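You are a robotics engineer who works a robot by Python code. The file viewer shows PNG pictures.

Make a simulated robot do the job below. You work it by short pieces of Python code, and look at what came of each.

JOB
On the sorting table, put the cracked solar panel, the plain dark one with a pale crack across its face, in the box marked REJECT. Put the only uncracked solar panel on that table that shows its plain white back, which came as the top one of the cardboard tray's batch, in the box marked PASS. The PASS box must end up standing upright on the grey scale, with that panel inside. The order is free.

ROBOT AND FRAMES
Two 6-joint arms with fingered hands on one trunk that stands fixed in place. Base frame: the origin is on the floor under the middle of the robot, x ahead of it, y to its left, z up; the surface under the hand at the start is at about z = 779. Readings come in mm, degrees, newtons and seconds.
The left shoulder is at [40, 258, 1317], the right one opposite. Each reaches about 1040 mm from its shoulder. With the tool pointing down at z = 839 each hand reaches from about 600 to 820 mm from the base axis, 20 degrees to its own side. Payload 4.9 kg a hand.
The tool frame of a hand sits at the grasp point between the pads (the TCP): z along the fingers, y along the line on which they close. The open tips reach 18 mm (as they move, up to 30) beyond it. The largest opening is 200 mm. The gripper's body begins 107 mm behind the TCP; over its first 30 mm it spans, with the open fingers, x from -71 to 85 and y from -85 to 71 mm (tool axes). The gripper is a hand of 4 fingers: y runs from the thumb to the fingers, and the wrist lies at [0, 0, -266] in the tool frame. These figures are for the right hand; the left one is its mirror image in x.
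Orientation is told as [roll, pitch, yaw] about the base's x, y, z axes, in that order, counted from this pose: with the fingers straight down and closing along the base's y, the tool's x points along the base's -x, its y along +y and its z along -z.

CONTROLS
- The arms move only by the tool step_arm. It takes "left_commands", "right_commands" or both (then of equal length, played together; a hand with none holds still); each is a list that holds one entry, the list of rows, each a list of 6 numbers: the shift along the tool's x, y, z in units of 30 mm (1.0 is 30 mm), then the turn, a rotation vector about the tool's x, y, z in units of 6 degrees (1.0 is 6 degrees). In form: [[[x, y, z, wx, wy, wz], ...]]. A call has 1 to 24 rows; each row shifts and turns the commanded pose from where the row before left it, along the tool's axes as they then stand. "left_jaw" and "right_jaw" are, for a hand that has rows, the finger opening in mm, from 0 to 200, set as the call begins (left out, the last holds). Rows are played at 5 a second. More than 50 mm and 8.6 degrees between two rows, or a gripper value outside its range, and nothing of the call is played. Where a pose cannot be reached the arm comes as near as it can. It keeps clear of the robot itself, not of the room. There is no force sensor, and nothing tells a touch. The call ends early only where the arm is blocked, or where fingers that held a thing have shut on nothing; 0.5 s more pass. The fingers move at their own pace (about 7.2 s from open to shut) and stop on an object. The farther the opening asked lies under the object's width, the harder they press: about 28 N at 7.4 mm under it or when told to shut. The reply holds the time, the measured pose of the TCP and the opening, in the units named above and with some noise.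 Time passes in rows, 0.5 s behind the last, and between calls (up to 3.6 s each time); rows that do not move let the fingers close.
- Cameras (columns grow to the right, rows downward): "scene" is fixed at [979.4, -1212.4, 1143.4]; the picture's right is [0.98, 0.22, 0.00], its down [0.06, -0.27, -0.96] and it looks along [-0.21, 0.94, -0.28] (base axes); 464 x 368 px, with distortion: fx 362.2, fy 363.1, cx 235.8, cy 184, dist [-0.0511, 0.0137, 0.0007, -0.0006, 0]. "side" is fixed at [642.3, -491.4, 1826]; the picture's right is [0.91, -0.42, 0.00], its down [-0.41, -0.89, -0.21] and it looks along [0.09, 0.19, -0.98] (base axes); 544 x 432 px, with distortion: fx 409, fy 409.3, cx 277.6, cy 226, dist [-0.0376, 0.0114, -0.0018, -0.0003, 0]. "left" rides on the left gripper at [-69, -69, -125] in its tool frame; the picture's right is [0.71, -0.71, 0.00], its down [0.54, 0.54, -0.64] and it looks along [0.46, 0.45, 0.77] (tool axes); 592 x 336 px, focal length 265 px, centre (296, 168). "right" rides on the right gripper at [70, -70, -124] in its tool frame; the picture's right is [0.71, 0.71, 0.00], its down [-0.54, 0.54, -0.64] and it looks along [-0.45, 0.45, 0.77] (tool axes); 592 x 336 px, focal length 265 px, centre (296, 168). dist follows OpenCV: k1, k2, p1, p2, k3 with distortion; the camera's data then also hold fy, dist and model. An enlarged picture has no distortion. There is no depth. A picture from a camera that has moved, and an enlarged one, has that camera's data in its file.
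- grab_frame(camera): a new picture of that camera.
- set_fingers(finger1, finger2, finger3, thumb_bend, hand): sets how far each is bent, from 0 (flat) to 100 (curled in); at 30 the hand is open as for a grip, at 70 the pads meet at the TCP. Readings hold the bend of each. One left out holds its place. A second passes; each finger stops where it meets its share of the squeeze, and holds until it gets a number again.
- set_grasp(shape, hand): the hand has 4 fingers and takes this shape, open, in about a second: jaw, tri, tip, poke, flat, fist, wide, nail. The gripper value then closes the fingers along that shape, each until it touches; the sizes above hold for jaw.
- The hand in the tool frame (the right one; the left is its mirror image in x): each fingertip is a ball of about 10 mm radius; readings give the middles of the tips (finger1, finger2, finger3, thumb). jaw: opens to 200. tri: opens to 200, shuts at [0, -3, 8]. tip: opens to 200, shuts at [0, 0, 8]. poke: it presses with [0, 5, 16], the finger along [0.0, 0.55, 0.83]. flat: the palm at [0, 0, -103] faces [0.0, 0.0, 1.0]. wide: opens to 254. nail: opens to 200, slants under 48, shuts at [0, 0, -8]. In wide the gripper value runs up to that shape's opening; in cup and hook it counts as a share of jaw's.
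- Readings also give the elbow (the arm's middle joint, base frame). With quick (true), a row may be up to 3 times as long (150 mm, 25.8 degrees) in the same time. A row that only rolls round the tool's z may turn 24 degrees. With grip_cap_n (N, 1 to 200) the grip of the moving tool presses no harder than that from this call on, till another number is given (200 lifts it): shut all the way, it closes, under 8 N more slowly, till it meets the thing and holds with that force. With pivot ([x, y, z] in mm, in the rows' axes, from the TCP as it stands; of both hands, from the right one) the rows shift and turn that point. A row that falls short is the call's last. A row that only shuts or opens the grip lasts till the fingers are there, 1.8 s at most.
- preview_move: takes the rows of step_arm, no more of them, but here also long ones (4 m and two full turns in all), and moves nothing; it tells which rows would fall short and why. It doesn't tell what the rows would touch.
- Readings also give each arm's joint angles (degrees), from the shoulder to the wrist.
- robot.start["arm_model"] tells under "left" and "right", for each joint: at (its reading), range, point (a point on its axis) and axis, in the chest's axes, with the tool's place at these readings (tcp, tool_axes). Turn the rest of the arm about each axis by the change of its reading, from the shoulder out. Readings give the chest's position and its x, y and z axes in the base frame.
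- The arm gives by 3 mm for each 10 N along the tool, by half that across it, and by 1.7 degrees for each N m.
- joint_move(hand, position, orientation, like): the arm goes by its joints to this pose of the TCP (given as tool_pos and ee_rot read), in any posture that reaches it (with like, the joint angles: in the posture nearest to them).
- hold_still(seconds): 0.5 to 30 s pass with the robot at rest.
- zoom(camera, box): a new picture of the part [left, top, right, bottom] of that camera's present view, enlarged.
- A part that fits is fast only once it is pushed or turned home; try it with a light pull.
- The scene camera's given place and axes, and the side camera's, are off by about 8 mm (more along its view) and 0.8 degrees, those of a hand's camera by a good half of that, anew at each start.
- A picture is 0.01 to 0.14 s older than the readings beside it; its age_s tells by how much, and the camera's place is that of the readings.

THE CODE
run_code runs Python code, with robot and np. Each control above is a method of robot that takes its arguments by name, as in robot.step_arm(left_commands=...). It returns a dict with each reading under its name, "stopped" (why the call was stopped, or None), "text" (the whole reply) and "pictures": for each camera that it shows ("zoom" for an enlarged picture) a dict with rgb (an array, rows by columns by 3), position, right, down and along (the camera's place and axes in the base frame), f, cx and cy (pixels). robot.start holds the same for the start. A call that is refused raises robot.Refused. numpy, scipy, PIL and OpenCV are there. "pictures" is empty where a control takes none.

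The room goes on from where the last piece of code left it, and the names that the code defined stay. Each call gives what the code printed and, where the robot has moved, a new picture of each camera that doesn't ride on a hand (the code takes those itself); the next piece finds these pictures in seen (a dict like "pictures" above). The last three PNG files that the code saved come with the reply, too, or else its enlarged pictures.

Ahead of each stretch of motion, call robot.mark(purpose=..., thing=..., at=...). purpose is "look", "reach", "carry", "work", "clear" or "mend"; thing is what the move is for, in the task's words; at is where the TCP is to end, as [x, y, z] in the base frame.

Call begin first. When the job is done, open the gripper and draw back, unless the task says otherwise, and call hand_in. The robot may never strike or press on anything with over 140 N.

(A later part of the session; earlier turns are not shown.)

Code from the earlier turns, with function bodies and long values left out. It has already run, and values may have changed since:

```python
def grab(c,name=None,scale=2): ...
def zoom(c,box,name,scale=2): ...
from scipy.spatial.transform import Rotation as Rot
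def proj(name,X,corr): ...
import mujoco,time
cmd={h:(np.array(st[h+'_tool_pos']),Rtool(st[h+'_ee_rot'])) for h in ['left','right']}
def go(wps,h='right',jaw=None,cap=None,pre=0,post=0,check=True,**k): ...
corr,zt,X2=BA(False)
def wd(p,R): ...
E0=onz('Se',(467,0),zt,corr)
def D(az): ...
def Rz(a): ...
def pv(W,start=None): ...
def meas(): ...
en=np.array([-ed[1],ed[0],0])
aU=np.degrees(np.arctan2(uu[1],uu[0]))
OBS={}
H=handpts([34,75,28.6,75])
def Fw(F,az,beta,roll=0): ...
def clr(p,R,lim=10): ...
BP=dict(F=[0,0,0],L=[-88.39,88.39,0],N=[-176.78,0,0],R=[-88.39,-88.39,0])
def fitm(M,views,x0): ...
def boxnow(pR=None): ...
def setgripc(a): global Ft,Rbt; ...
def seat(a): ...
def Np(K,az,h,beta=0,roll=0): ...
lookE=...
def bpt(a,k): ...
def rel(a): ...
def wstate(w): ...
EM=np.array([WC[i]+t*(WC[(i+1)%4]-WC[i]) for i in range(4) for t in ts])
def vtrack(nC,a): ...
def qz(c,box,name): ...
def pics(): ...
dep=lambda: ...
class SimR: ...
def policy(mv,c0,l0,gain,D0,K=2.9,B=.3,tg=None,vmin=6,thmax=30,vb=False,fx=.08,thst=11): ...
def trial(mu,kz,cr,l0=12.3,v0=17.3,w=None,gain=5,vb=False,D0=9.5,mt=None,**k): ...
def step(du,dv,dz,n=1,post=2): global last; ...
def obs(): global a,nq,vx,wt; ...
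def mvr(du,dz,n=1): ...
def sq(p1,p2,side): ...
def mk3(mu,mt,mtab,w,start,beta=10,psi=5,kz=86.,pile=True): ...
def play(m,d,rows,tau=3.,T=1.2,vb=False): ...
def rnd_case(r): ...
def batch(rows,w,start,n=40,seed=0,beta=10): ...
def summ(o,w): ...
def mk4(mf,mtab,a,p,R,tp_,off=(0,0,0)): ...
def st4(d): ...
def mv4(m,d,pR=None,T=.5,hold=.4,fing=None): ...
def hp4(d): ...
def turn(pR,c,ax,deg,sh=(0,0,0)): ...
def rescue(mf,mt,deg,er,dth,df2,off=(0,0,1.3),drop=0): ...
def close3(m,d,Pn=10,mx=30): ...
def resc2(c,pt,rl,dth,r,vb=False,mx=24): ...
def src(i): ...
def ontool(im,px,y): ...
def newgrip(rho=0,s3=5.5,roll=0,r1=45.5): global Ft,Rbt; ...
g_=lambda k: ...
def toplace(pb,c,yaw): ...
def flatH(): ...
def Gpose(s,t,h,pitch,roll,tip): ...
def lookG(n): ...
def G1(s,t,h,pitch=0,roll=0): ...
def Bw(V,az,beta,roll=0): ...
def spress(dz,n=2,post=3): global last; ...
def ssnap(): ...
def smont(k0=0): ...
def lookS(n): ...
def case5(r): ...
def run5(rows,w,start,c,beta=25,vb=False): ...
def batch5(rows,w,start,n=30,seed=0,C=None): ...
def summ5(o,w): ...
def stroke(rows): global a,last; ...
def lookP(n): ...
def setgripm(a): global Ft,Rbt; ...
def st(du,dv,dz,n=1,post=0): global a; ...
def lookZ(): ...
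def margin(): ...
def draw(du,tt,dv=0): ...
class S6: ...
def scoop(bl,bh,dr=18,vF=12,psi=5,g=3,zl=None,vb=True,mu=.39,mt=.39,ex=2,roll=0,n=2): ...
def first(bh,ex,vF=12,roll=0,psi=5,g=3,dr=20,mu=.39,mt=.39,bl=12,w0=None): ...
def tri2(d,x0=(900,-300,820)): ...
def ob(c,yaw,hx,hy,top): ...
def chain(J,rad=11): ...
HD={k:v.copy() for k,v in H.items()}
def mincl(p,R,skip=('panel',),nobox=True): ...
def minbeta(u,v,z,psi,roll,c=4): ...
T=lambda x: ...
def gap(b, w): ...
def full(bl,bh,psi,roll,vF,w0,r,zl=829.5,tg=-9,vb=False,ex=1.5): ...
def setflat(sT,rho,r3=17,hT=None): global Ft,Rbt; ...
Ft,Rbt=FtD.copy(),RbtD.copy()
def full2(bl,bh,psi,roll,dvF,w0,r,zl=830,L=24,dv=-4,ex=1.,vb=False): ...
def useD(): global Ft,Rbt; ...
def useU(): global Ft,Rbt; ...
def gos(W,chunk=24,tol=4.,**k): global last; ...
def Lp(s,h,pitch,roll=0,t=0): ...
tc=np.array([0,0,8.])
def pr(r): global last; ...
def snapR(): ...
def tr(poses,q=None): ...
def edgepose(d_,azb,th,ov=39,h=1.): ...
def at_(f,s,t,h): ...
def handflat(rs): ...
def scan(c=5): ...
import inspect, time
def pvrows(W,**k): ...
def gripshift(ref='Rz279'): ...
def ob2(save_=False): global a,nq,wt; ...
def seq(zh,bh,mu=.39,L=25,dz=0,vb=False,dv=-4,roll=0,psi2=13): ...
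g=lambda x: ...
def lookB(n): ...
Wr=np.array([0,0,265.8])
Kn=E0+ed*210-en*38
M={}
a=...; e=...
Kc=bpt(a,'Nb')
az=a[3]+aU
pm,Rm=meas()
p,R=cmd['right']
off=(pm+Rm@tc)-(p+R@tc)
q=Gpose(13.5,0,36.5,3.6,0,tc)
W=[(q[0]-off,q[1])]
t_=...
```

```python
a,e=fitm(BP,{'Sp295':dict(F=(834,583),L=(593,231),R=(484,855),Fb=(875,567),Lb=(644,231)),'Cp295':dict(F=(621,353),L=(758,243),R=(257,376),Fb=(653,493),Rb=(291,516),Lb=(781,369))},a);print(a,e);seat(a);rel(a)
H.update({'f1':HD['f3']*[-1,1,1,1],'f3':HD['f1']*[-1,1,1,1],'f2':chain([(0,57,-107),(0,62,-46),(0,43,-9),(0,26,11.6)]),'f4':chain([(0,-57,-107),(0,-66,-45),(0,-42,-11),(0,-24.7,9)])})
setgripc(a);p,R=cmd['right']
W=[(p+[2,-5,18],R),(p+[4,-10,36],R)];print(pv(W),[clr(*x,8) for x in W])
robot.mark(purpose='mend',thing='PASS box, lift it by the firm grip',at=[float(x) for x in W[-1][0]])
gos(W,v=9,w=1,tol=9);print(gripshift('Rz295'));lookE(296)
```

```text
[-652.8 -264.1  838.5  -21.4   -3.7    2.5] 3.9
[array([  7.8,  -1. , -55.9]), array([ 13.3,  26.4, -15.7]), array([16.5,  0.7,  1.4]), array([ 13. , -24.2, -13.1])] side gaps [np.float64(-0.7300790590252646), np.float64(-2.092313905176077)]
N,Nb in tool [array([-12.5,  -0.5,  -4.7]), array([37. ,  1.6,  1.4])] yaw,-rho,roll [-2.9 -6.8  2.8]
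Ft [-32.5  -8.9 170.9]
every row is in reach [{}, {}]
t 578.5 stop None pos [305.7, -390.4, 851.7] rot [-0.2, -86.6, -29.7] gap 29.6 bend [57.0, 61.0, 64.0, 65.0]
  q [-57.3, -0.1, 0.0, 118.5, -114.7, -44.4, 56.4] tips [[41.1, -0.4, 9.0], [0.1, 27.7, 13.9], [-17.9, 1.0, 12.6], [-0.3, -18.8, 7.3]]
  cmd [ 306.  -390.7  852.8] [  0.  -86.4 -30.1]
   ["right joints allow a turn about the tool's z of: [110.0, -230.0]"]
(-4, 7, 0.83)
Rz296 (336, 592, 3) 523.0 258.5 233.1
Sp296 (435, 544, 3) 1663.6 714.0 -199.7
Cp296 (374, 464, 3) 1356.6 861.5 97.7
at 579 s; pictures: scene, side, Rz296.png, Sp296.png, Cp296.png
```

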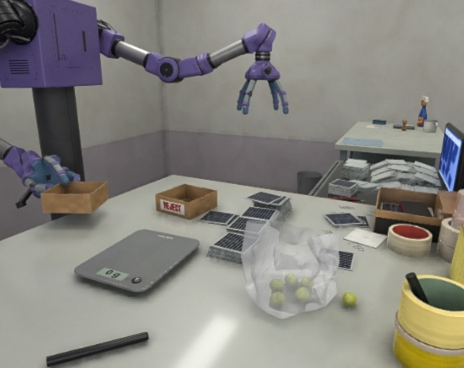

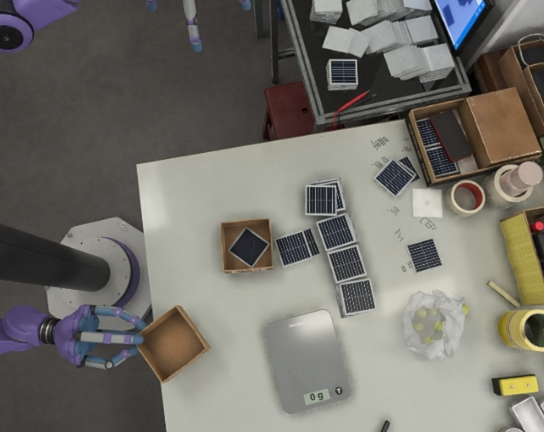

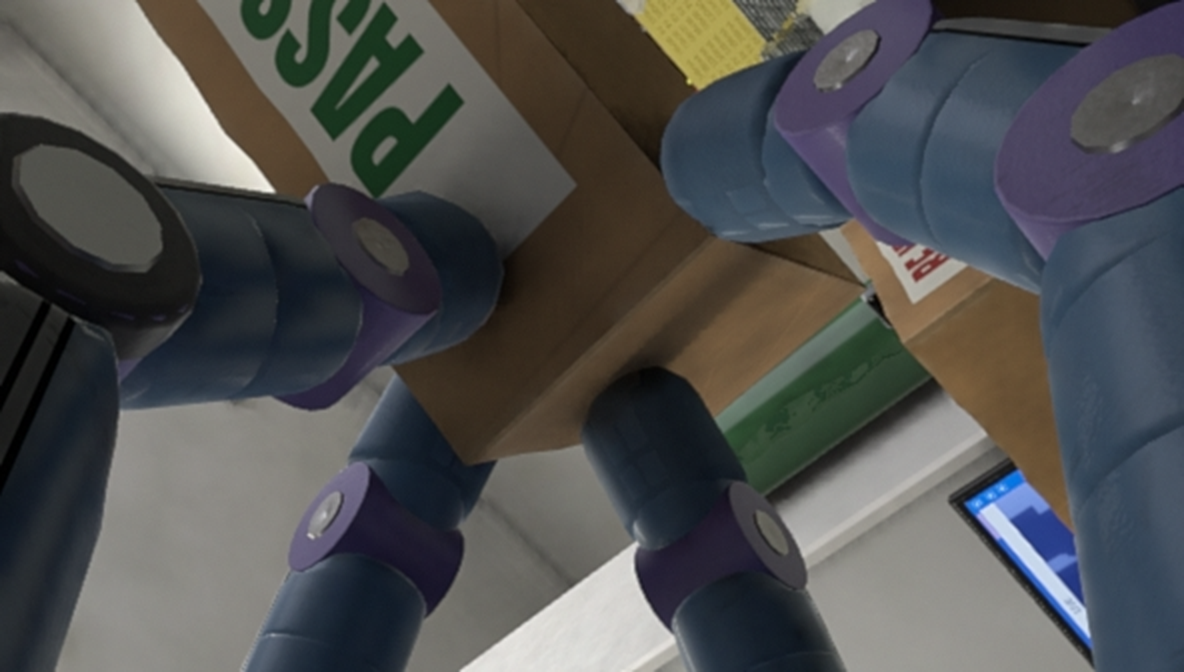

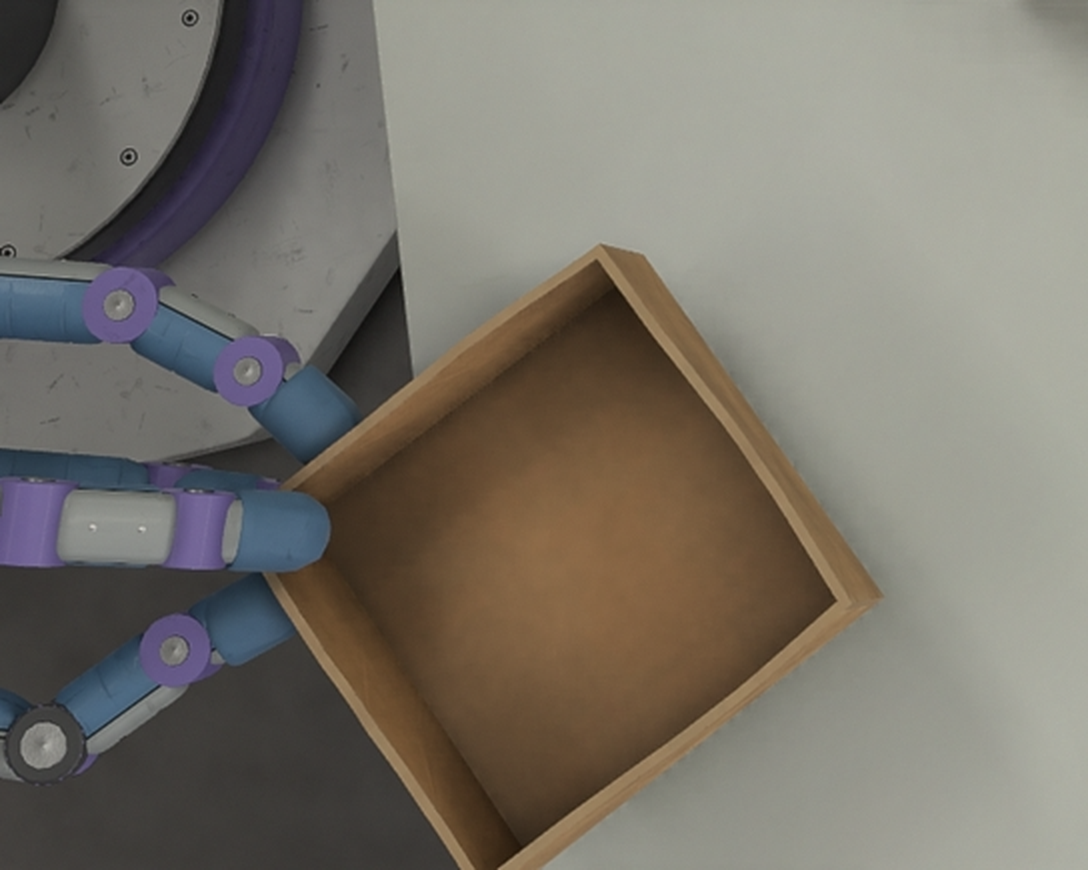

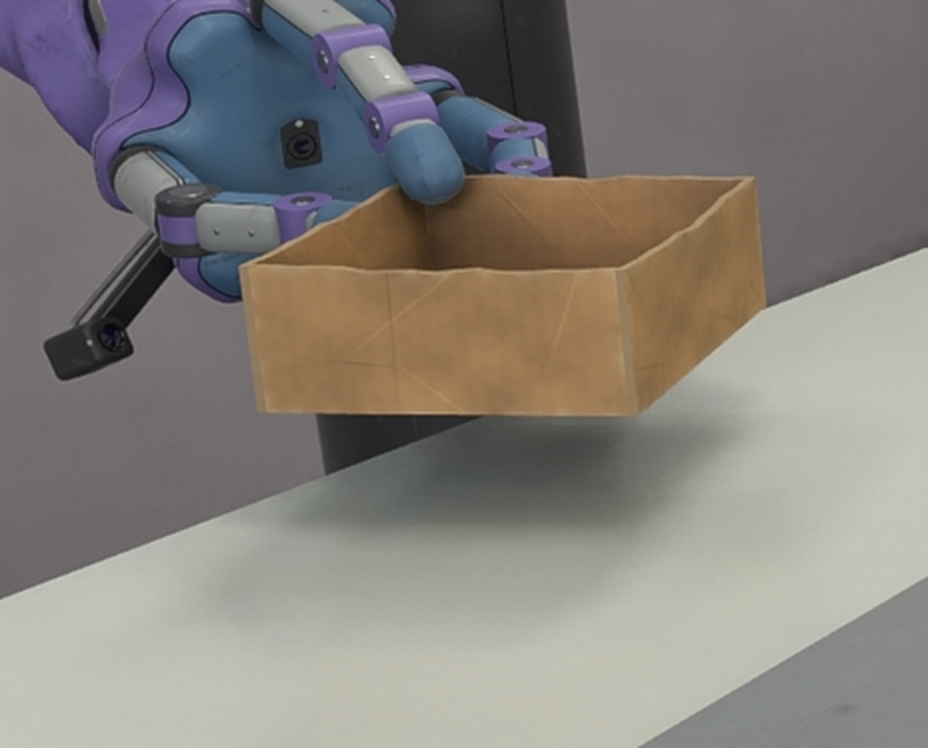

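```python
for i in range(4):
    pr(robot.hold_still(seconds=.5));print('   ',gripshift('Rz296'))
lookE(297)
```

```text
579.0 [57.0, 61.0, 64.0, 65.0] [[41.1, -0.4, 9.0], [0.1, 27.7, 13.9], [-17.9, 1.0, 12.6], [-0.3, -18.8, 7.3]]
    (0, 0, 1.0)
579.6 [57.0, 61.0, 64.0, 65.0] [[41.1, -0.4, 9.0], [0.1, 27.7, 13.9], [-17.9, 1.0, 12.6], [-0.3, -18.8, 7.3]]
    (0, 0, 1.0)
580.1 [57.0, 61.0, 64.0, 65.0] [[41.1, -0.4, 9.0], [0.1, 27.7, 13.9], [-17.9, 1.0, 12.6], [-0.3, -18.8, 7.3]]
    (0, 0, 1.0)
580.6 [57.0, 61.0, 64.0, 65.0] [[41.1, -0.4, 9.0], [0.1, 27.7, 13.9], [-17.9, 1.0, 12.6], [-0.3, -18.8, 7.3]]
    (0, 0, 1.0)
Rz297 (336, 592, 3) 523.0 258.5 233.1
Sp297 (435, 544, 3) 1663.6 714.0 -199.7
Cp297 (374, 464, 3) 1356.6 861.5 97.7
at 581 s; pictures: scene, side, Rz297.png, Sp297.png, Cp297.png
```

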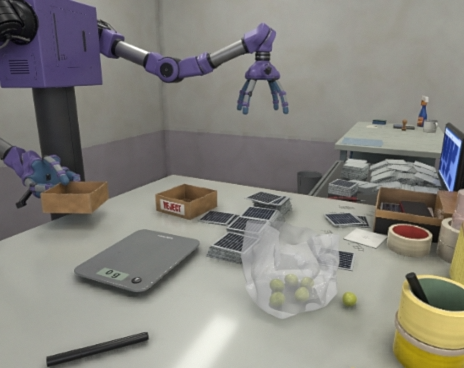

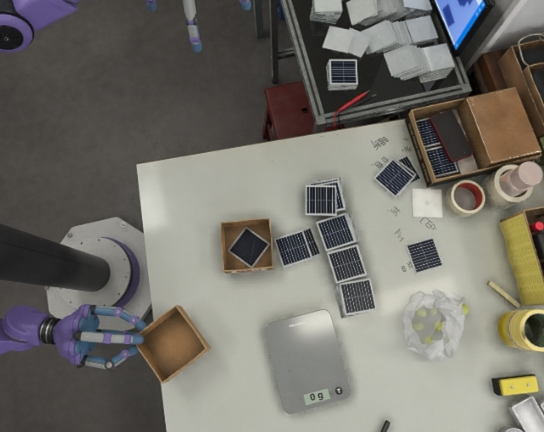

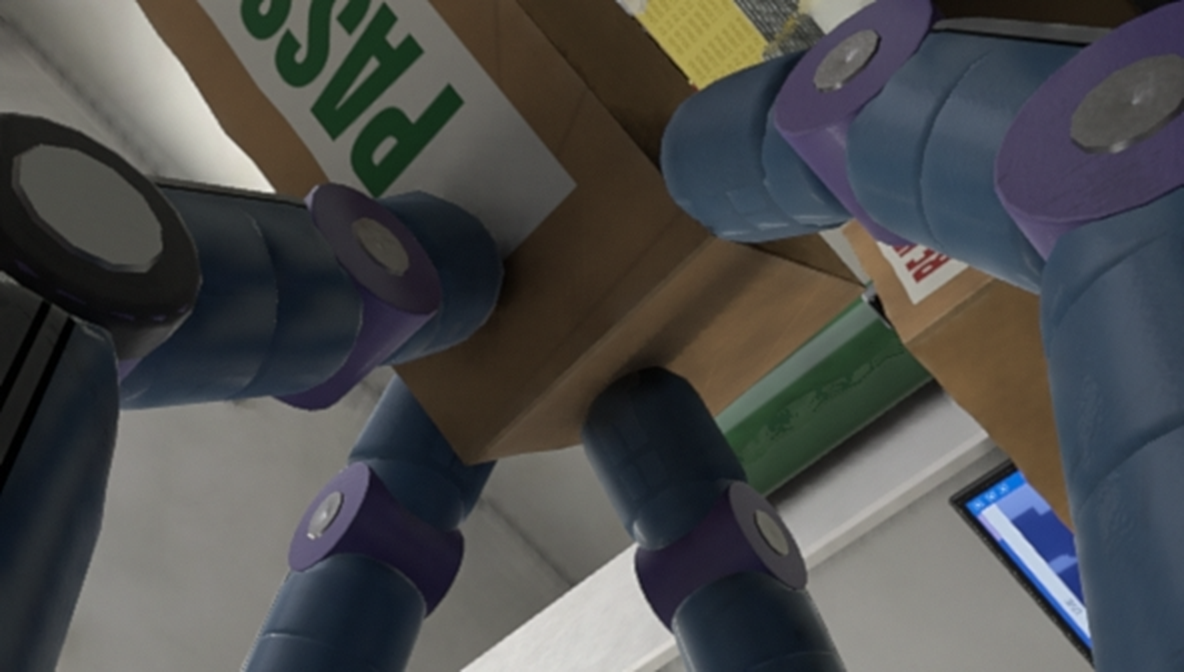

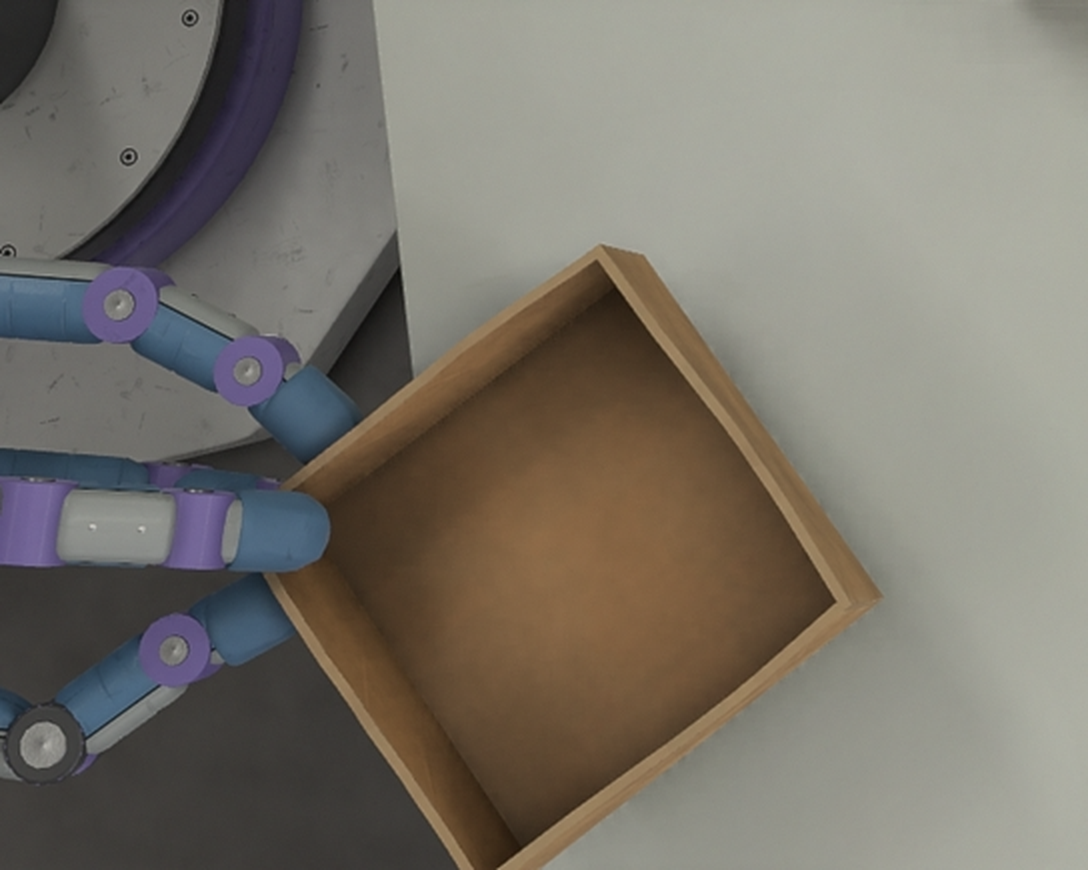

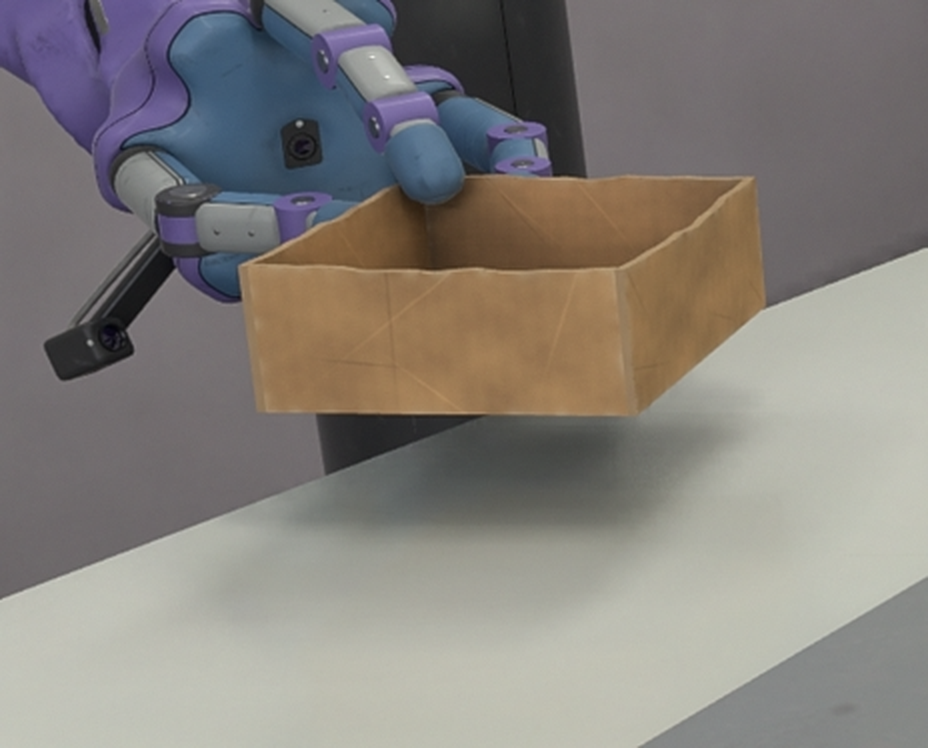

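```python
a,e=fitm(BP,{'Sp297':dict(F=(850,603),L=(601,244),Fb=(883,596),Lb=(643,254)),'Cp297':dict(F=(621,268),L=(753,177),R=(239,265),Fb=(638,414),Rb=(257,412),Lb=(765,306))},boxnow());print(a,e);seat(a);rel(a)
H.update({'f2':chain([(0,57,-107),(0,62,-46),(0,44,-9),(0,27.7,13.9)]),'f4':chain([(0,-57,-107),(0,-63,-45),(0,-38,-12),(0,-18.8,7.3)])})
setgripm(a);Vt=Ft+Rbt@[0,0,-50];print(Vt,np.linalg.norm(Vt+Wr))
def sq(c4,top): 
    c4=np.array(c4);d=c4[1]-c4[0]+c4[2]-c4[3];return ob(c4.mean(0),np.degrees(np.arctan2(d[1],d[0])),39.7,39.7,top)
OBS['q']=sq([(1018.6,-263),(1092.3,-235),(1120.7,-309),(1047,-337)],785)
OBS['q2']=sq([(1025.5,-265.3),(1097.7,-231.5),(1131,-302.7),(1058.8,-336.5)],782.8)
OBS['q1']=sq([(1058,-242),(1137.3,-240.5),(1139,-319.5),(1059.7,-321)],780.6)
OBS['p5']=sq(M['p5'],780.6)
OBS['s1']=ob((879,-262),-15,48,45,820.5);OBS['s2b']=ob((873,-357),-10,41,41,797)
wpw=np.array([1118.9,-385.4,17.6]);OBS['panel']=ob(wpw[:2],wpw[2]+45,39.65,39.65,780.6)
print(OBS['tray'][0],OBS['tray'][2],OBS['tab'][0],OBS['tab'][2])
for V in ([1118,-333,778.6],[1122,-335,778.6],[1126,-337,778.6]):
  for azb in (-5,0):
    for be in (18,20,22,25):
        x=Bw(V,azb,be,0);print(V,azb,be,round(wd(*x),1),clr(*x,9))
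```

```text
[-643.2 -269.4  870.9  -20.4   -1.5   -2. ] 2.3
[array([  6.4,   0.2, -56.4]), array([ 13.7,  27.1, -14.9]), array([14.8, -0.2,  2.2]), array([  8.8, -19.6, -15.6])] side gaps [np.float64(-0.5315875895750857), np.float64(-2.339127104993775)]
N,Nb in tool [array([-14.5,   1.6,  -1.9]), array([35.3, -0.1,  2.1])] yaw,-rho,roll [-1.9 -4.7 -1.8]
[ 20.8  -6.1 178.2] 444.50889143671384
[1296.6 -277.7  809. ] [140.  100.   30.8] [ 961.9 -751.6  738.4] [700 700  40]
[1118, -333, 778.6] -5 18 763.0 {'q/box': -0.9, 's1/f1': -12.5, 's2/f1': -2.7, 'tab/box': 0.2, 'tray/box': 8.5, 'panel/box': 0.2, 's1t/f1': -7.9, 'q2/box': 1.3, 'q1/box': 1.8, 's2b/f1': 7.4}
[1118, -333, 778.6] -5 20 762.9 {'q/box': -0.4, 's1/f1': -9.7, 's2/f1': 3.9, 'tab/box': 0.2, 'tray/box': 6.9, 'panel/box': 0.4, 's1t/f1': -0.8, 'q2/box': 1.8, 'q1/box': 2.1}
[1118, -333, 778.6] -5 22 763.7 {'q/box': 0.2, 's1/f1': -2.5, 'tab/box': 0.2, 'tray/box': 5.2, 'panel/box': 0.6, 's1t/f1': 6.4, 'q2/box': 2.4, 'q1/box': 2.4}
[1118, -333, 778.6] -5 25 766.5 {'q/box': 1.1, 's1/f1': 8.3, 'tab/box': 0.2, 'tray/box': 2.9, 'panel/box': 1.0, 'q2/box': 3.3, 'q1/box': 2.8}
[1118, -333, 778.6] 0 18 765.6 {'q/box': -0.9, 's1/f1': 4.7, 's2/f1': -4.6, 'tab/box': 0.2, 'tray/box': 8.7, 'panel/box': 0.2, 's1t/f1': 4.2, 'q2/box': 1.3, 'q1/box': 2.4, 's2b/f1': 5.9}
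[1118, -333, 778.6] 0 20 765.5 {'q/box': -0.4, 's1/f1': 4.9, 's2/f1': 3.0, 'tab/box': 0.2, 'tray/box': 7.1, 'panel/box': 0.4, 's1t/f1': 8.1, 'q2/box': 1.8, 'q1/box': 2.7}
[1118, -333, 778.6] 0 22 766.2 {'q/box': 0.2, 's1/f1': 7.0, 'tab/box': 0.2, 'tray/box': 5.5, 'panel/box': 0.6, 'q2/box': 2.4, 'q1/box': 2.9}
[1118, -333, 778.6] 0 25 769.0 {'q/box': 1.1, 'tab/box': 0.2, 'tray/box': 3.2, 'panel/box': 1.0, 'q2/box': 3.3, 'q1/box': 3.3}
[1122, -335, 778.6] -5 18 766.6 {'q/box': 0.2, 's1/f1': -10.6, 's2/f1': -3.4, 'tab/box': 0.2, 'tray/box': 4.2, 'panel/box': 0.2, 's1t/f1': -4.7, 'q2/box': 1.8, 'q1/box': 2.4, 's2b/f1': 7.1}
[1122, -335, 778.6] -5 20 766.6 {'q/box': 0.9, 's1/f1': -9.1, 's2/f1': 4.0, 'tab/box': 0.2, 'tray/box': 2.5, 'panel/box': 0.4, 's1t/f1': 2.4, 'q2/box': 2.3, 'q1/box': 2.8}
[1122, -335, 778.6] -5 22 767.4 {'q/box': 1.5, 's1/f1': -1.7, 'tab/box': 0.2, 'tray/box': 0.9, 'panel/box': 0.6, 'q2/box': 2.9, 'q1/box': 3.3}
[1122, -335, 778.6] -5 25 770.3 {'q/box': 2.1, 'tab/box': 0.2, 'tray/box': -1.5, 'panel/box': 1.0, 'q2/box': 3.7, 'q1/box': 4.0}
[1122, -335, 778.6] 0 18 769.3 {'q/box': 0.2, 's1/f1': 6.8, 's2/f1': -4.3, 'tab/box': 0.2, 'tray/box': 4.4, 'panel/box': 0.2, 's1t/f1': 7.4, 'q2/box': 2.3, 'q1/box': 2.4, 's2b/f1': 6.2}
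[1122, -335, 778.6] 0 20 769.3 {'q/box': 0.9, 's1/f1': 6.9, 's2/f1': 3.5, 'tab/box': 0.2, 'tray/box': 2.8, 'panel/box': 0.4, 'q2/box': 2.7, 'q1/box': 2.9}
[1122, -335, 778.6] 0 22 770.1 {'q/box': 1.5, 's1/f1': 8.9, 'tab/box': 0.2, 'tray/box': 1.2, 'panel/box': 0.6, 'q2/box': 3.2, 'q1/box': 3.4}
[1122, -335, 778.6] 0 25 772.9 {'q/box': 2.6, 'tab/box': 0.2, 'tray/box': -1.2, 'panel/box': 1.0, 'q2/box': 4.0, 'q1/box': 4.0}
[1126, -337, 778.6] -5 18 770.3 {'q/box': 0.2, 's1/f1': -9.7, 's2/f1': -3.8, 'tab/box': 0.2, 'tray/box': -0.1, 'panel/box': 0.2, 's1t/f1': -2.0, 'q2/box': 2.4, 'q1/box': 2.8, 's2b/f1': 6.9}
[1126, -337, 778.6] -5 20 770.3 {'q/box': 0.9, 's1/f1': -8.5, 's2/f1': 4.0, 'tab/box': 0.2, 'tray/box': -1.8, 'panel/box': 0.4, 's1t/f1': 5.3, 'q2/box': 3.1, 'q1/box': 3.3}
[1126, -337, 778.6] -5 22 771.2 {'q/box': 1.6, 's1/f1': -1.2, 'tab/box': 0.2, 'tray/box': -3.4, 'panel/box': 0.6, 'q2/box': 3.8, 'q1/box': 3.7}
[1126, -337, 778.6] -5 25 774.1 {'q/box': 2.6, 'tab/box': 0.2, 'tray/box': -5.8, 'panel/box': 1.0, 'q2/box': 4.8, 'q1/box': 4.3}
[1126, -337, 778.6] 0 18 773.1 {'q/box': 1.0, 's1/f1': 8.9, 's2/f1': -3.9, 'tab/box': 0.2, 'tray/box': 0.1, 'panel/box': 0.2, 'q2/box': 2.5, 'q1/box': 3.5, 's2b/f1': 6.6}
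[1126, -337, 778.6] 0 20 773.1 {'q/box': 1.4, 's1/f1': 8.9, 's2/f1': 4.1, 'tab/box': 0.2, 'tray/box': -1.5, 'panel/box': 0.4, 'q2/box': 3.2, 'q1/box': 3.9}
[1126, -337, 778.6] 0 22 773.9 {'q/box': 1.9, 'tab/box': 0.2, 'tray/box': -3.1, 'panel/box': 0.6, 'q2/box': 3.9, 'q1/box': 4.2}
[1126, -337, 778.6] 0 25 776.8 {'q/box': 2.9, 'tab/box': 0.2, 'tray/box': -5.5, 'panel/box': 1.0, 'q2/box': 4.9, 'q1/box': 4.8}
at 581 s; pictures: none, as the robot has not moved
```

```python
W=[Fw([480,-488,893],-30,-1),Fw([540,-478,915],-25,0),Fw([690,-450,945],-17,5),Fw([880,-400,935],-8,14),Bw([1060,-345,835],-1,21),Bw([1112,-328,797],0,22)]
t_,poses=pvrows(W,v=22,w=2);print(t_,len(poses));Q,e=tr(poses)
for (p,R),q in list(zip(poses,Q))[::3]+[(poses[-1],Q[-1])]: print(p,q,clr(p,R,15))
```

```text
every row is in reach 34
[ 312.2 -392.9  858.2] [ -57.3    1.2    0.   119.8 -112.4  -43.4   54.5] {}
[ 359.9 -402.6  889.8] [-54.7  10.9   0.  124.7 -96.3 -40.1  42.5] {}
[ 420.1 -403.   913.1] [-48.4  19.    0.  127.3 -75.9 -37.7  25.4] {}
[ 482.  -400.8  933. ] [-40.   24.6   0.  127.5 -54.  -36.9   7.4] {}
[ 544.8 -396.2  947.3] [-29.7  26.4   0.  125.2 -32.4 -36.5 -11.9] {}
[ 609.  -388.7  954. ] [-18.3  24.2   0.  120.1 -11.5 -37.4 -32.9] {}
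[ 673.2 -380.9  959.7] [ -6.9  21.1   0.  112.9   5.3 -40.8 -49.8] {}
[ 737.1 -371.8  958.1] [  4.   17.2   0.  103.2  15.4 -43.3 -62.2] {}
[ 800.4 -361.3  948.4] [ 14.4  13.4   0.   90.9  20.4 -43.3 -71.8] {}
[ 863.7 -350.8  938. ] [ 25.1  10.5   0.   76.2  24.  -41.4 -80.4] {}
[ 923.4 -339.   919.1] [ 36.6   8.1   0.   57.1  26.2 -35.2 -90. ] {}
[ 962.1 -329.1  895.7] [  47.2    6.5    0.    36.5   29.4  -25.3 -101.5] {'tray/box': 12.9}
[ 962.1 -329.1  895.7] [  47.2    6.5    0.    36.5   29.4  -25.3 -101.5] {'tray/box': 12.9}
at 581 s; pictures: scene, side
```

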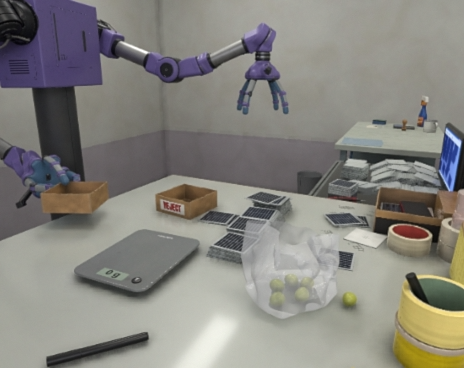

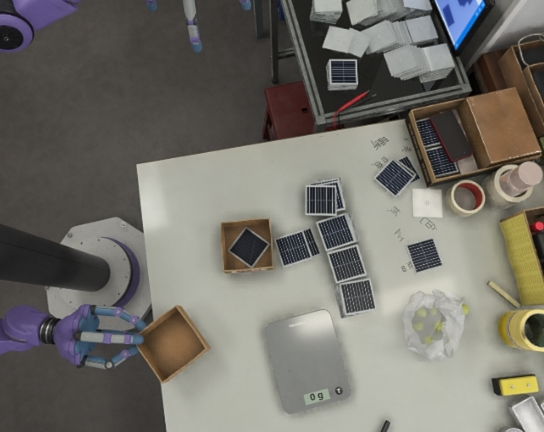

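```python
robot.mark(purpose='reach',thing='white panel (with the PASS box corner as a rake)',at=[float(x) for x in W[-1][0]])
gos(W,v=22,w=2,chunk=17);print(gripshift('Rz297'))
zoom('side',[345,140,475,244],'Sp298');zoom('scene',[305,175,415,263],'Cp298');grab('right','R298');a=boxnow();print(a,bpt(a,'Fb'))
for m in ('Sp298','Cp298'): print(m,{k:proj(m,bpt(a,k),corr).round().tolist() for k in BP})
```

```text
t 584.4 stop None pos [630.3, -385.0, 955.3] rot [8.6, -75.0, -18.6] gap 29.8 bend [57.0, 61.0, 64.0, 65.0]
  q [-14.6, 22.8, 0.0, 117.8, -6.2, -38.1, -38.8] tips [[41.1, -0.4, 9.0], [0.1, 27.7, 13.9], [-17.9, 1.0, 12.6], [-0.3, -18.8, 7.3]]
  cmd [ 630.4 -386.1  956.1] [  8.3 -74.9 -18.1]
   ["right joints allow a turn about the tool's z of: [210.0, -130.0]"]
t 588.2 stop None pos [962.0, -330.0, 894.9] rot [5.0, -63.5, -3.5] gap 29.7 bend [57.0, 61.0, 64.0, 65.0]
  q [47.3, 6.4, 0.0, 36.4, 28.5, -24.7, -101.3] tips [[41.1, -0.4, 9.0], [0.1, 27.7, 13.9], [-17.9, 1.0, 12.6], [-0.3, -18.8, 7.3]]
  cmd [ 962.1 -329.1  895.7] [  5.7 -63.2  -4.1]
   ["right joints allow a turn about the tool's z of: [270.0, -70.0]"]
(0, 0, 1.0)
Sp298 (435, 544, 3) 1687.8 -278.4 358.2
Cp298 (374, 464, 3) 1493.6 -286.2 41.0
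[-11.9  15.9 843.3  11.4  21.7  -0.4] [1112.4 -329.8  796.9]
Sp298 {'F': [701.0, 297.0], 'L': [356.0, 118.0], 'N': [278.0, 449.0], 'R': [645.0, 632.0], 'Fb': [600.0, 369.0], 'Lb': [267.0, 199.0], 'Nb': [187.0, 521.0], 'Rb': [540.0, 694.0]}
Cp298 {'F': [549.0, 257.0], 'L': [262.0, 54.0], 'N': [3.0, 11.0], 'R': [287.0, 226.0], 'Fb': [468.0, 396.0], 'Lb': [193.0, 184.0], 'Nb': [-67.0, 152.0], 'Rb': [204.0, 379.0]}
at 588 s; pictures: scene, side, Sp298.png, Cp298.png, R298.png
```

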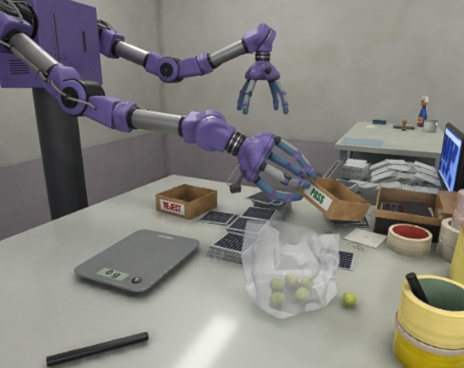

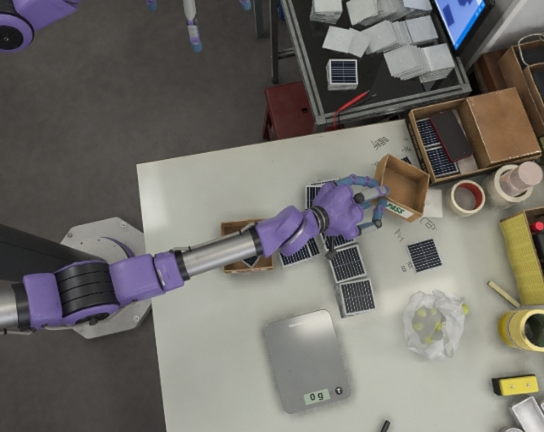

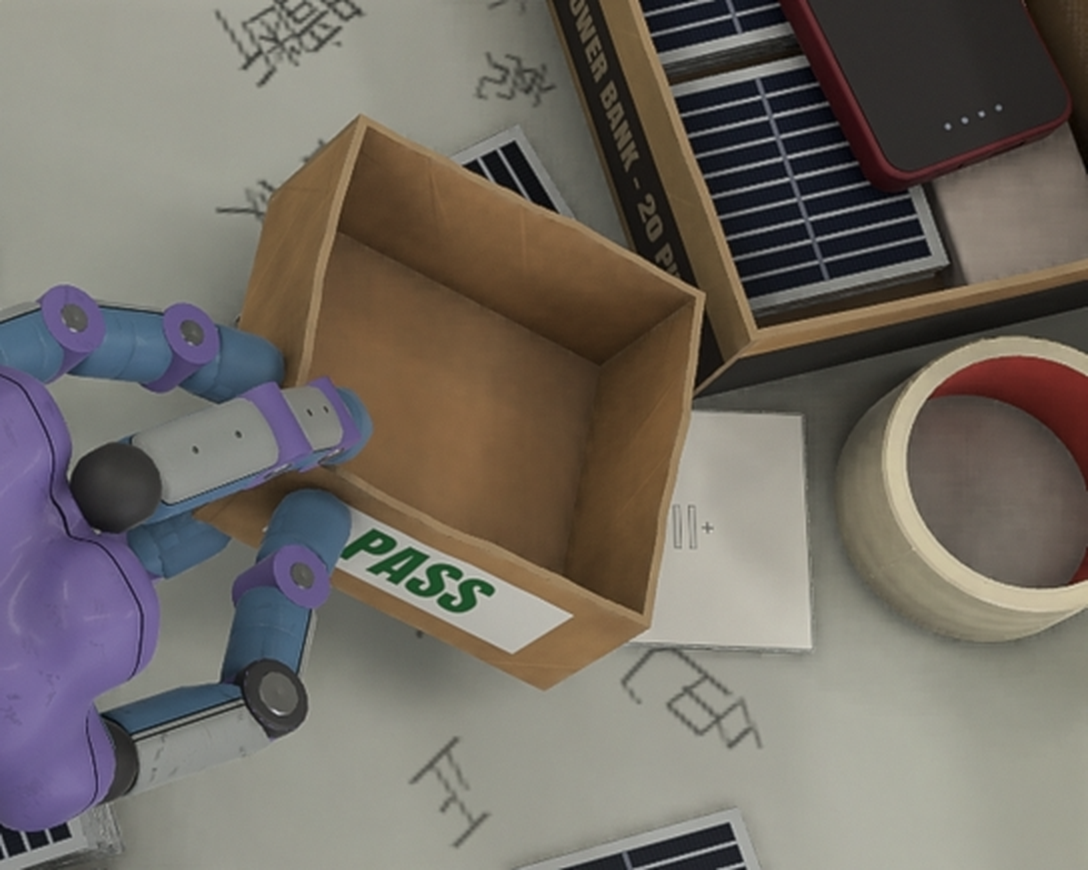

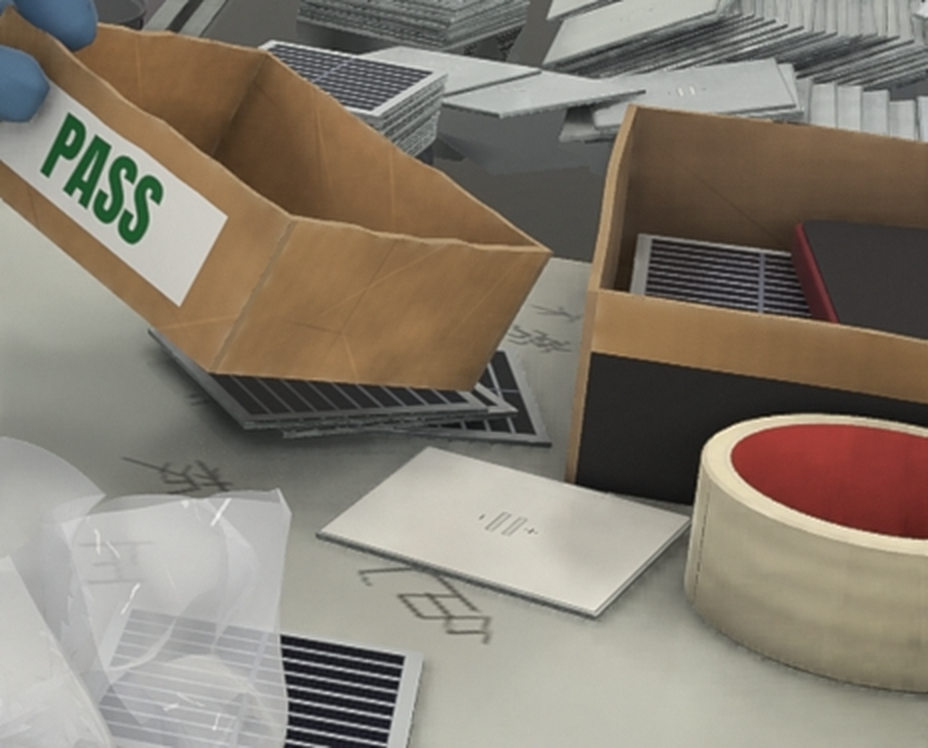

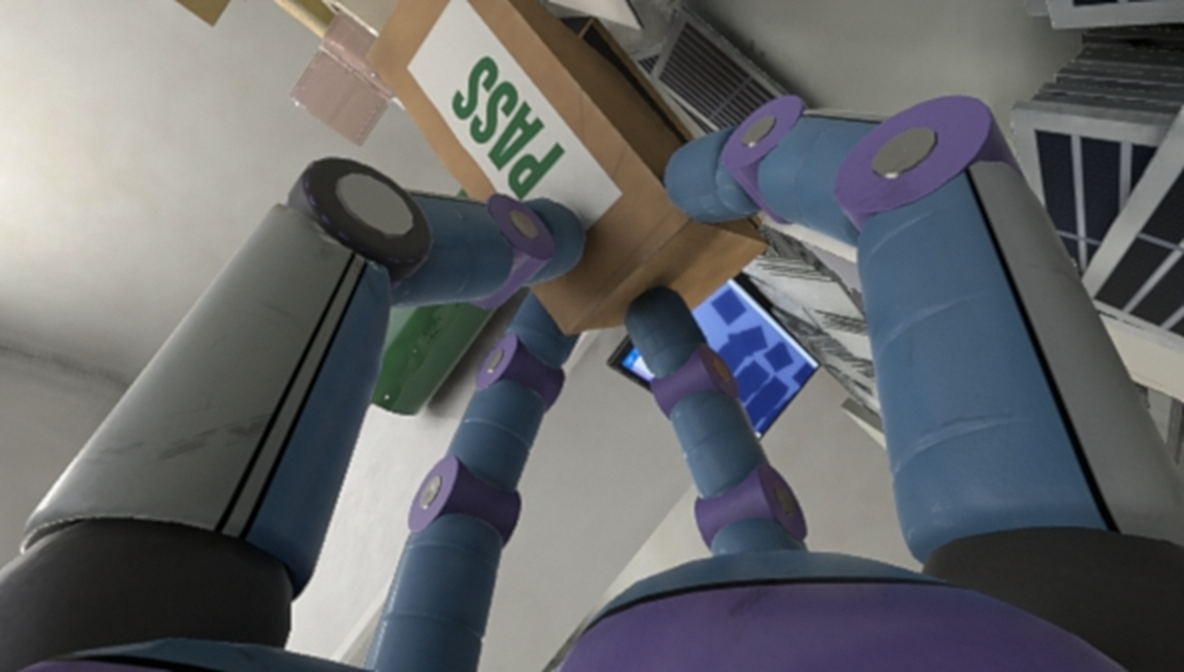

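```python
a,e=fitm(BP,{'Sp298':dict(F=(705,295),L=(361,114),R=(650,628),Lb=(271,196),Nb=(192,517),Rb=(546,690)),'Cp298':dict(F=(552,252),L=(267,53),R=(292,215),Fb=(472,390),Rb=(211,373))},boxnow());print(a,e,bpt(a,'Fb'));seat(a);rel(a);setgripm(a)
class RK:
    def __init__(s,w,b,mu=.39,mt=.39,k=8.):
        S=lambda v:' '.join(str(float(x)) for x in v);s.b=np.array(b,float);pb,qb=s.pq(s.b)
        xml=f'''<mujoco><option timestep="0.001" cone="elliptic" impratio="10" integrator="implicitfast"/><default><geom solref="0.003 1" solimp="0.98 0.995 0.0005" condim="3"/></default><worldbody>
<geom type="plane" size="2 2 .1" pos="0 0 0.7784" friction="{mt}" contype="1" conaffinity="5"/>
<body pos="{w[0]/1e3} {w[1]/1e3} 0.7795" euler="0 0 {w[2]+45}"><freejoint/><geom type="box" size=".03965 .03965 .0011" mass=".0255" friction="0.01" contype="1" conaffinity="5"/></body>
<body name="m" mocap="true" pos="{S(pb)}" quat="{S(qb)}"/><body name="b" gravcomp="1" pos="{S(pb)}" quat="{S(qb)}"><freejoint/><inertial pos="-.15 0 0" mass="5" diaginertia=".1 .1 .1"/>
<body gravcomp="1" pos="-.165 0 .025"><joint axis="0 1 0" stiffness="{k}" damping=".1"/><joint axis="0 0 1" stiffness="4" damping=".08"/><geom type="box" size=".0625 .0625 .025" pos=".07661 0 0" euler="0 0 45" friction="{mu}" mass=".033" contype="4" conaffinity="0"/></body></body>
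</worldbody><equality><weld body1="m" body2="b" solref="0.005 1" solimp=".99 .999 .001"/></equality></mujoco>'''
        s.m=mujoco.MjModel.from_xml_string(xml);s.d=mujoco.MjData(s.m);mujoco.mj_step(s.m,s.d,50)
    def pq(s,b): return b[:3]/1e3,np.roll(Rot.from_euler('ZYX',b[3:],degrees=True).as_quat(),1)
    def go(s,b,v=40.,hold=.1):
        b=np.array(b,float);n=int(max(.3,np.linalg.norm(b[:3]-s.b[:3])/v)*500)
        for i in range(n+int(hold*500)):
            x=min(1,(i+1)/n);x=x*x*(3-2*x);s.d.mocap_pos[0],s.d.mocap_quat[0]=s.pq(s.b+(b-s.b)*x);mujoco.mj_step(s.m,s.d,2)
        s.b=b;return s.w()
    def w(s):
        e=Rot.from_quat(np.roll(s.d.qpos[3:7],-1)).as_euler('ZYX',degrees=True);return np.array([*(s.d.qpos[:2]*1e3),e[0]-45])
t0=time.time()
for mt in (.39,.5,.7):
  for ang in (-116,-130,-145,-160):
    S_=RK(wpw,[1119,-331,785,0,22,0],mt=mt);S_.go([1119,-331,775,0,22,0]);o=[]
    for L in (15,30,45): o.append(S_.go([*(np.array([1119,-331])+L*D(ang)[:2]),775,0,22,0]))
    print(mt,ang,o)
print(time.time()-t0)
```

```text
[-10.8  16.2 844.9  11.1  21.8  -0.9] 2.6 [1113.5 -330.2  798.5]
[array([  6. ,   0. , -58.5]), array([ 13.2,  26.6, -16.8]), array([14.3, -0.8,  0. ]), array([  8.4, -20.1, -17.9])] side gaps [np.float64(-0.47421149256113715), np.float64(-1.709403545195146)]
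N,Nb in tool [array([-16.7,   2.3,  -1.6]), array([33.1,  0.2,  2.4])] yaw,-rho,roll [-2.2 -4.6 -2.3]
0.39 -116 [array([1118.3, -392. ,   20. ]), array([1117.9, -401.5,   23.2]), array([1117.9, -406.7,   25.3])]
0.39 -130 [array([1116.7, -391.1,   21.1]), array([1114.9, -399.1,   25.8]), array([1113.3, -406.6,   30.6])]
0.39 -145 [array([1114.9, -389.9,   21.5]), array([1110.6, -396. ,   26.2]), array([1106.5, -401.8,   30.7])]
0.39 -160 [array([1113.7, -388.2,   21.5]), array([1107.7, -392. ,   26.6]), array([1102.3, -395.2,   31.6])]
0.5 -116 [array([1118.2, -389.9,   19.6]), array([1117.5, -396.7,   22.1]), array([1117.5, -396.7,   22.1])]
0.5 -130 [array([1116.9, -389.8,   20.5]), array([1115. , -396.3,   24.5]), array([1114.7, -397.1,   25.2])]
0.5 -145 [array([1115.5, -389.1,   20.8]), array([1111.5, -394.3,   24.8]), array([1108.6, -398.1,   28. ])]
0.5 -160 [array([1115.6, -387.6,   20.6]), array([1111.3, -390.5,   24.5]), array([1108.4, -392.8,   28.3])]
0.7 -116 [array([1118.9, -385.4,   17.6]), array([1118.9, -385.4,   17.6]), array([1118.9, -385.5,   17.6])]
0.7 -130 [array([1118.9, -385.4,   17.6]), array([1118.9, -385.4,   17.6]), array([1118.9, -385.4,   17.6])]
0.7 -145 [array([1118.9, -385.4,   17.6]), array([1118.9, -385.4,   17.6]), array([1119. , -385.5,   17.6])]
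0.7 -160 [array([1118.9, -385.4,   17.6]), array([1118.9, -385.5,   17.6]), array([1118.9, -385.5,   17.6])]
0.8952934741973877
at 588 s; pictures: none, as the robot has not moved
```

```python
def trial(V,ang,azb,be,ro,mt,ov=3.4,Ls=(15,30,45),w=None,ns=3,k=8):
    S_=RK(wpw if w is None else w,[*V,785,azb,be,ro],mt=mt,k=k);S_.m.opt.noslip_iterations=ns;S_.go([*V,778.4-ov,azb,be,ro])
    return [S_.go([*(np.array(V)+L*D(ang)[:2]),778.4-ov,azb,be,ro]).round(0).tolist() for L in Ls]
for mt in (.39,.55):
  for be,ro,ov in ((22,0,3.4),(22,0,6),(27,0,3.4),(27,-8,3.4),(30,-15,3.4)):
    for ang in (-135,-155): print(mt,be,ro,ov,ang,trial([1117,-331],ang,-3,be,ro,mt,ov))
for V,azb,be,ro in (([1118,-332],-3,25,0),([1116,-332],-5,27,0),([1116,-333],-5,27,-8),([1114,-333],-5,30,-8),([1114,-333],-5,30,-15)):
    x=Bw([*V,778.6],azb,be,ro);print(V,azb,be,ro,round(wd(*x),1),clr(*x,6))
```

```text
0.39 22 0 3.4 -135 [[1116.0, -391.0, 22.0], [1114.0, -398.0, 27.0], [1112.0, -405.0, 31.0]]
0.39 22 0 3.4 -155 [[1114.0, -389.0, 22.0], [1108.0, -393.0, 27.0], [1104.0, -397.0, 32.0]]
0.39 22 0 6 -135 [[1116.0, -390.0, 21.0], [1113.0, -397.0, 25.0], [1111.0, -404.0, 30.0]]
0.39 22 0 6 -155 [[1114.0, -388.0, 21.0], [1108.0, -393.0, 25.0], [1104.0, -397.0, 30.0]]
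0.39 27 0 3.4 -135 [[1117.0, -390.0, 21.0], [1115.0, -397.0, 25.0], [1114.0, -402.0, 29.0]]
0.39 27 0 3.4 -155 [[1115.0, -388.0, 21.0], [1111.0, -393.0, 26.0], [1107.0, -397.0, 31.0]]
0.39 27 -8 3.4 -135 [[1117.0, -390.0, 20.0], [1115.0, -398.0, 26.0], [1114.0, -406.0, 31.0]]
0.39 27 -8 3.4 -155 [[1116.0, -388.0, 21.0], [1111.0, -393.0, 26.0], [1107.0, -398.0, 31.0]]
0.39 30 -15 3.4 -135 [[1117.0, -389.0, 20.0], [1115.0, -399.0, 26.0], [1114.0, -407.0, 32.0]]
0.39 30 -15 3.4 -155 [[1116.0, -388.0, 20.0], [1112.0, -394.0, 26.0], [1108.0, -398.0, 31.0]]
0.55 22 0 3.4 -135 [[1117.0, -389.0, 20.0], [1115.0, -394.0, 24.0], [1115.0, -394.0, 24.0]]
0.55 22 0 3.4 -155 [[1117.0, -387.0, 19.0], [1115.0, -389.0, 22.0], [1115.0, -389.0, 22.0]]
0.55 22 0 6 -135 [[1117.0, -388.0, 20.0], [1115.0, -392.0, 22.0], [1115.0, -392.0, 22.0]]
0.55 22 0 6 -155 [[1117.0, -387.0, 19.0], [1114.0, -390.0, 23.0], [1114.0, -390.0, 22.0]]
0.55 27 0 3.4 -135 [[1117.0, -388.0, 20.0], [1115.0, -393.0, 23.0], [1115.0, -393.0, 23.0]]
0.55 27 0 3.4 -155 [[1116.0, -387.0, 20.0], [1113.0, -391.0, 24.0], [1112.0, -392.0, 25.0]]
0.55 27 -8 3.4 -135 [[1117.0, -388.0, 20.0], [1115.0, -394.0, 24.0], [1115.0, -394.0, 24.0]]
0.55 27 -8 3.4 -155 [[1116.0, -388.0, 20.0], [1112.0, -392.0, 25.0], [1109.0, -395.0, 28.0]]
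0.55 30 -15 3.4 -135 [[1118.0, -388.0, 20.0], [1116.0, -395.0, 24.0], [1115.0, -397.0, 26.0]]
0.55 30 -15 3.4 -155 [[1116.0, -387.0, 20.0], [1112.0, -392.0, 25.0], [1110.0, -396.0, 29.0]]
[1118, -332] -3 25 0 766.4 {'q/box': 1.1, 'tab/box': 0.2, 'tray/box': 3.2, 'panel/box': 1.0, 'q2/box': 2.8, 'q1/box': 2.6}
[1116, -332] -5 27 0 766.8 {'q/box': 1.5, 'tab/box': 0.2, 'tray/box': 3.5, 'panel/box': 1.2, 'q2/box': 2.5, 'q1/box': 2.8}
[1116, -333] -5 27 -8 767.1 {'q/box': -0.6, 'tab/box': 0.2, 'tray/box': 4.3, 'panel/box': 1.2, 'q2/box': 1.6, 'q1/box': 2.0}
[1114, -333] -5 30 -8 771.0 {'q/box': 0.3, 'tab/box': 0.2, 'tray/box': 4.0, 'panel/box': 0.4, 'q2/box': 1.6, 'q1/box': 2.4}
[1114, -333] -5 30 -15 771.2 {'q/box': -1.5, 'tab/box': 0.2, 'tray/box': 5.3, 'panel/box': 0.7, 'q2/box': 0.7, 'q1/box': 1.8}
at 588 s; pictures: none, as the robot has not moved
```

```python
for mt in (.39,.5):
    for ang in (-150,-157): print(mt,ang,trial([1119,-332],ang,-2,23.5,0,mt,3,Ls=(20,40,60,80)))
print(EM.shape,EM[:3])
```

```text
0.39 -150 [[1113.0, -391.0, 23.0], [1106.0, -399.0, 30.0], [1101.0, -405.0, 37.0], [1101.0, -406.0, 38.0]]
0.39 -157 [[1112.0, -390.0, 23.0], [1104.0, -396.0, 29.0], [1099.0, -400.0, 36.0], [1099.0, -400.0, 36.0]]
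0.5 -150 [[1113.0, -391.0, 22.0], [1108.0, -397.0, 28.0], [1107.0, -398.0, 29.0], [1107.0, -398.0, 29.0]]
0.5 -157 [[1114.0, -389.0, 22.0], [1108.0, -394.0, 28.0], [1106.0, -396.0, 30.0], [1106.0, -396.0, 30.0]]
(104, 3) [[-52.2   3.3   0. ]
 [-50.2   5.3   0. ]
 [-48.3   7.2   0. ]]
at 588 s; pictures: none, as the robot has not moved
```

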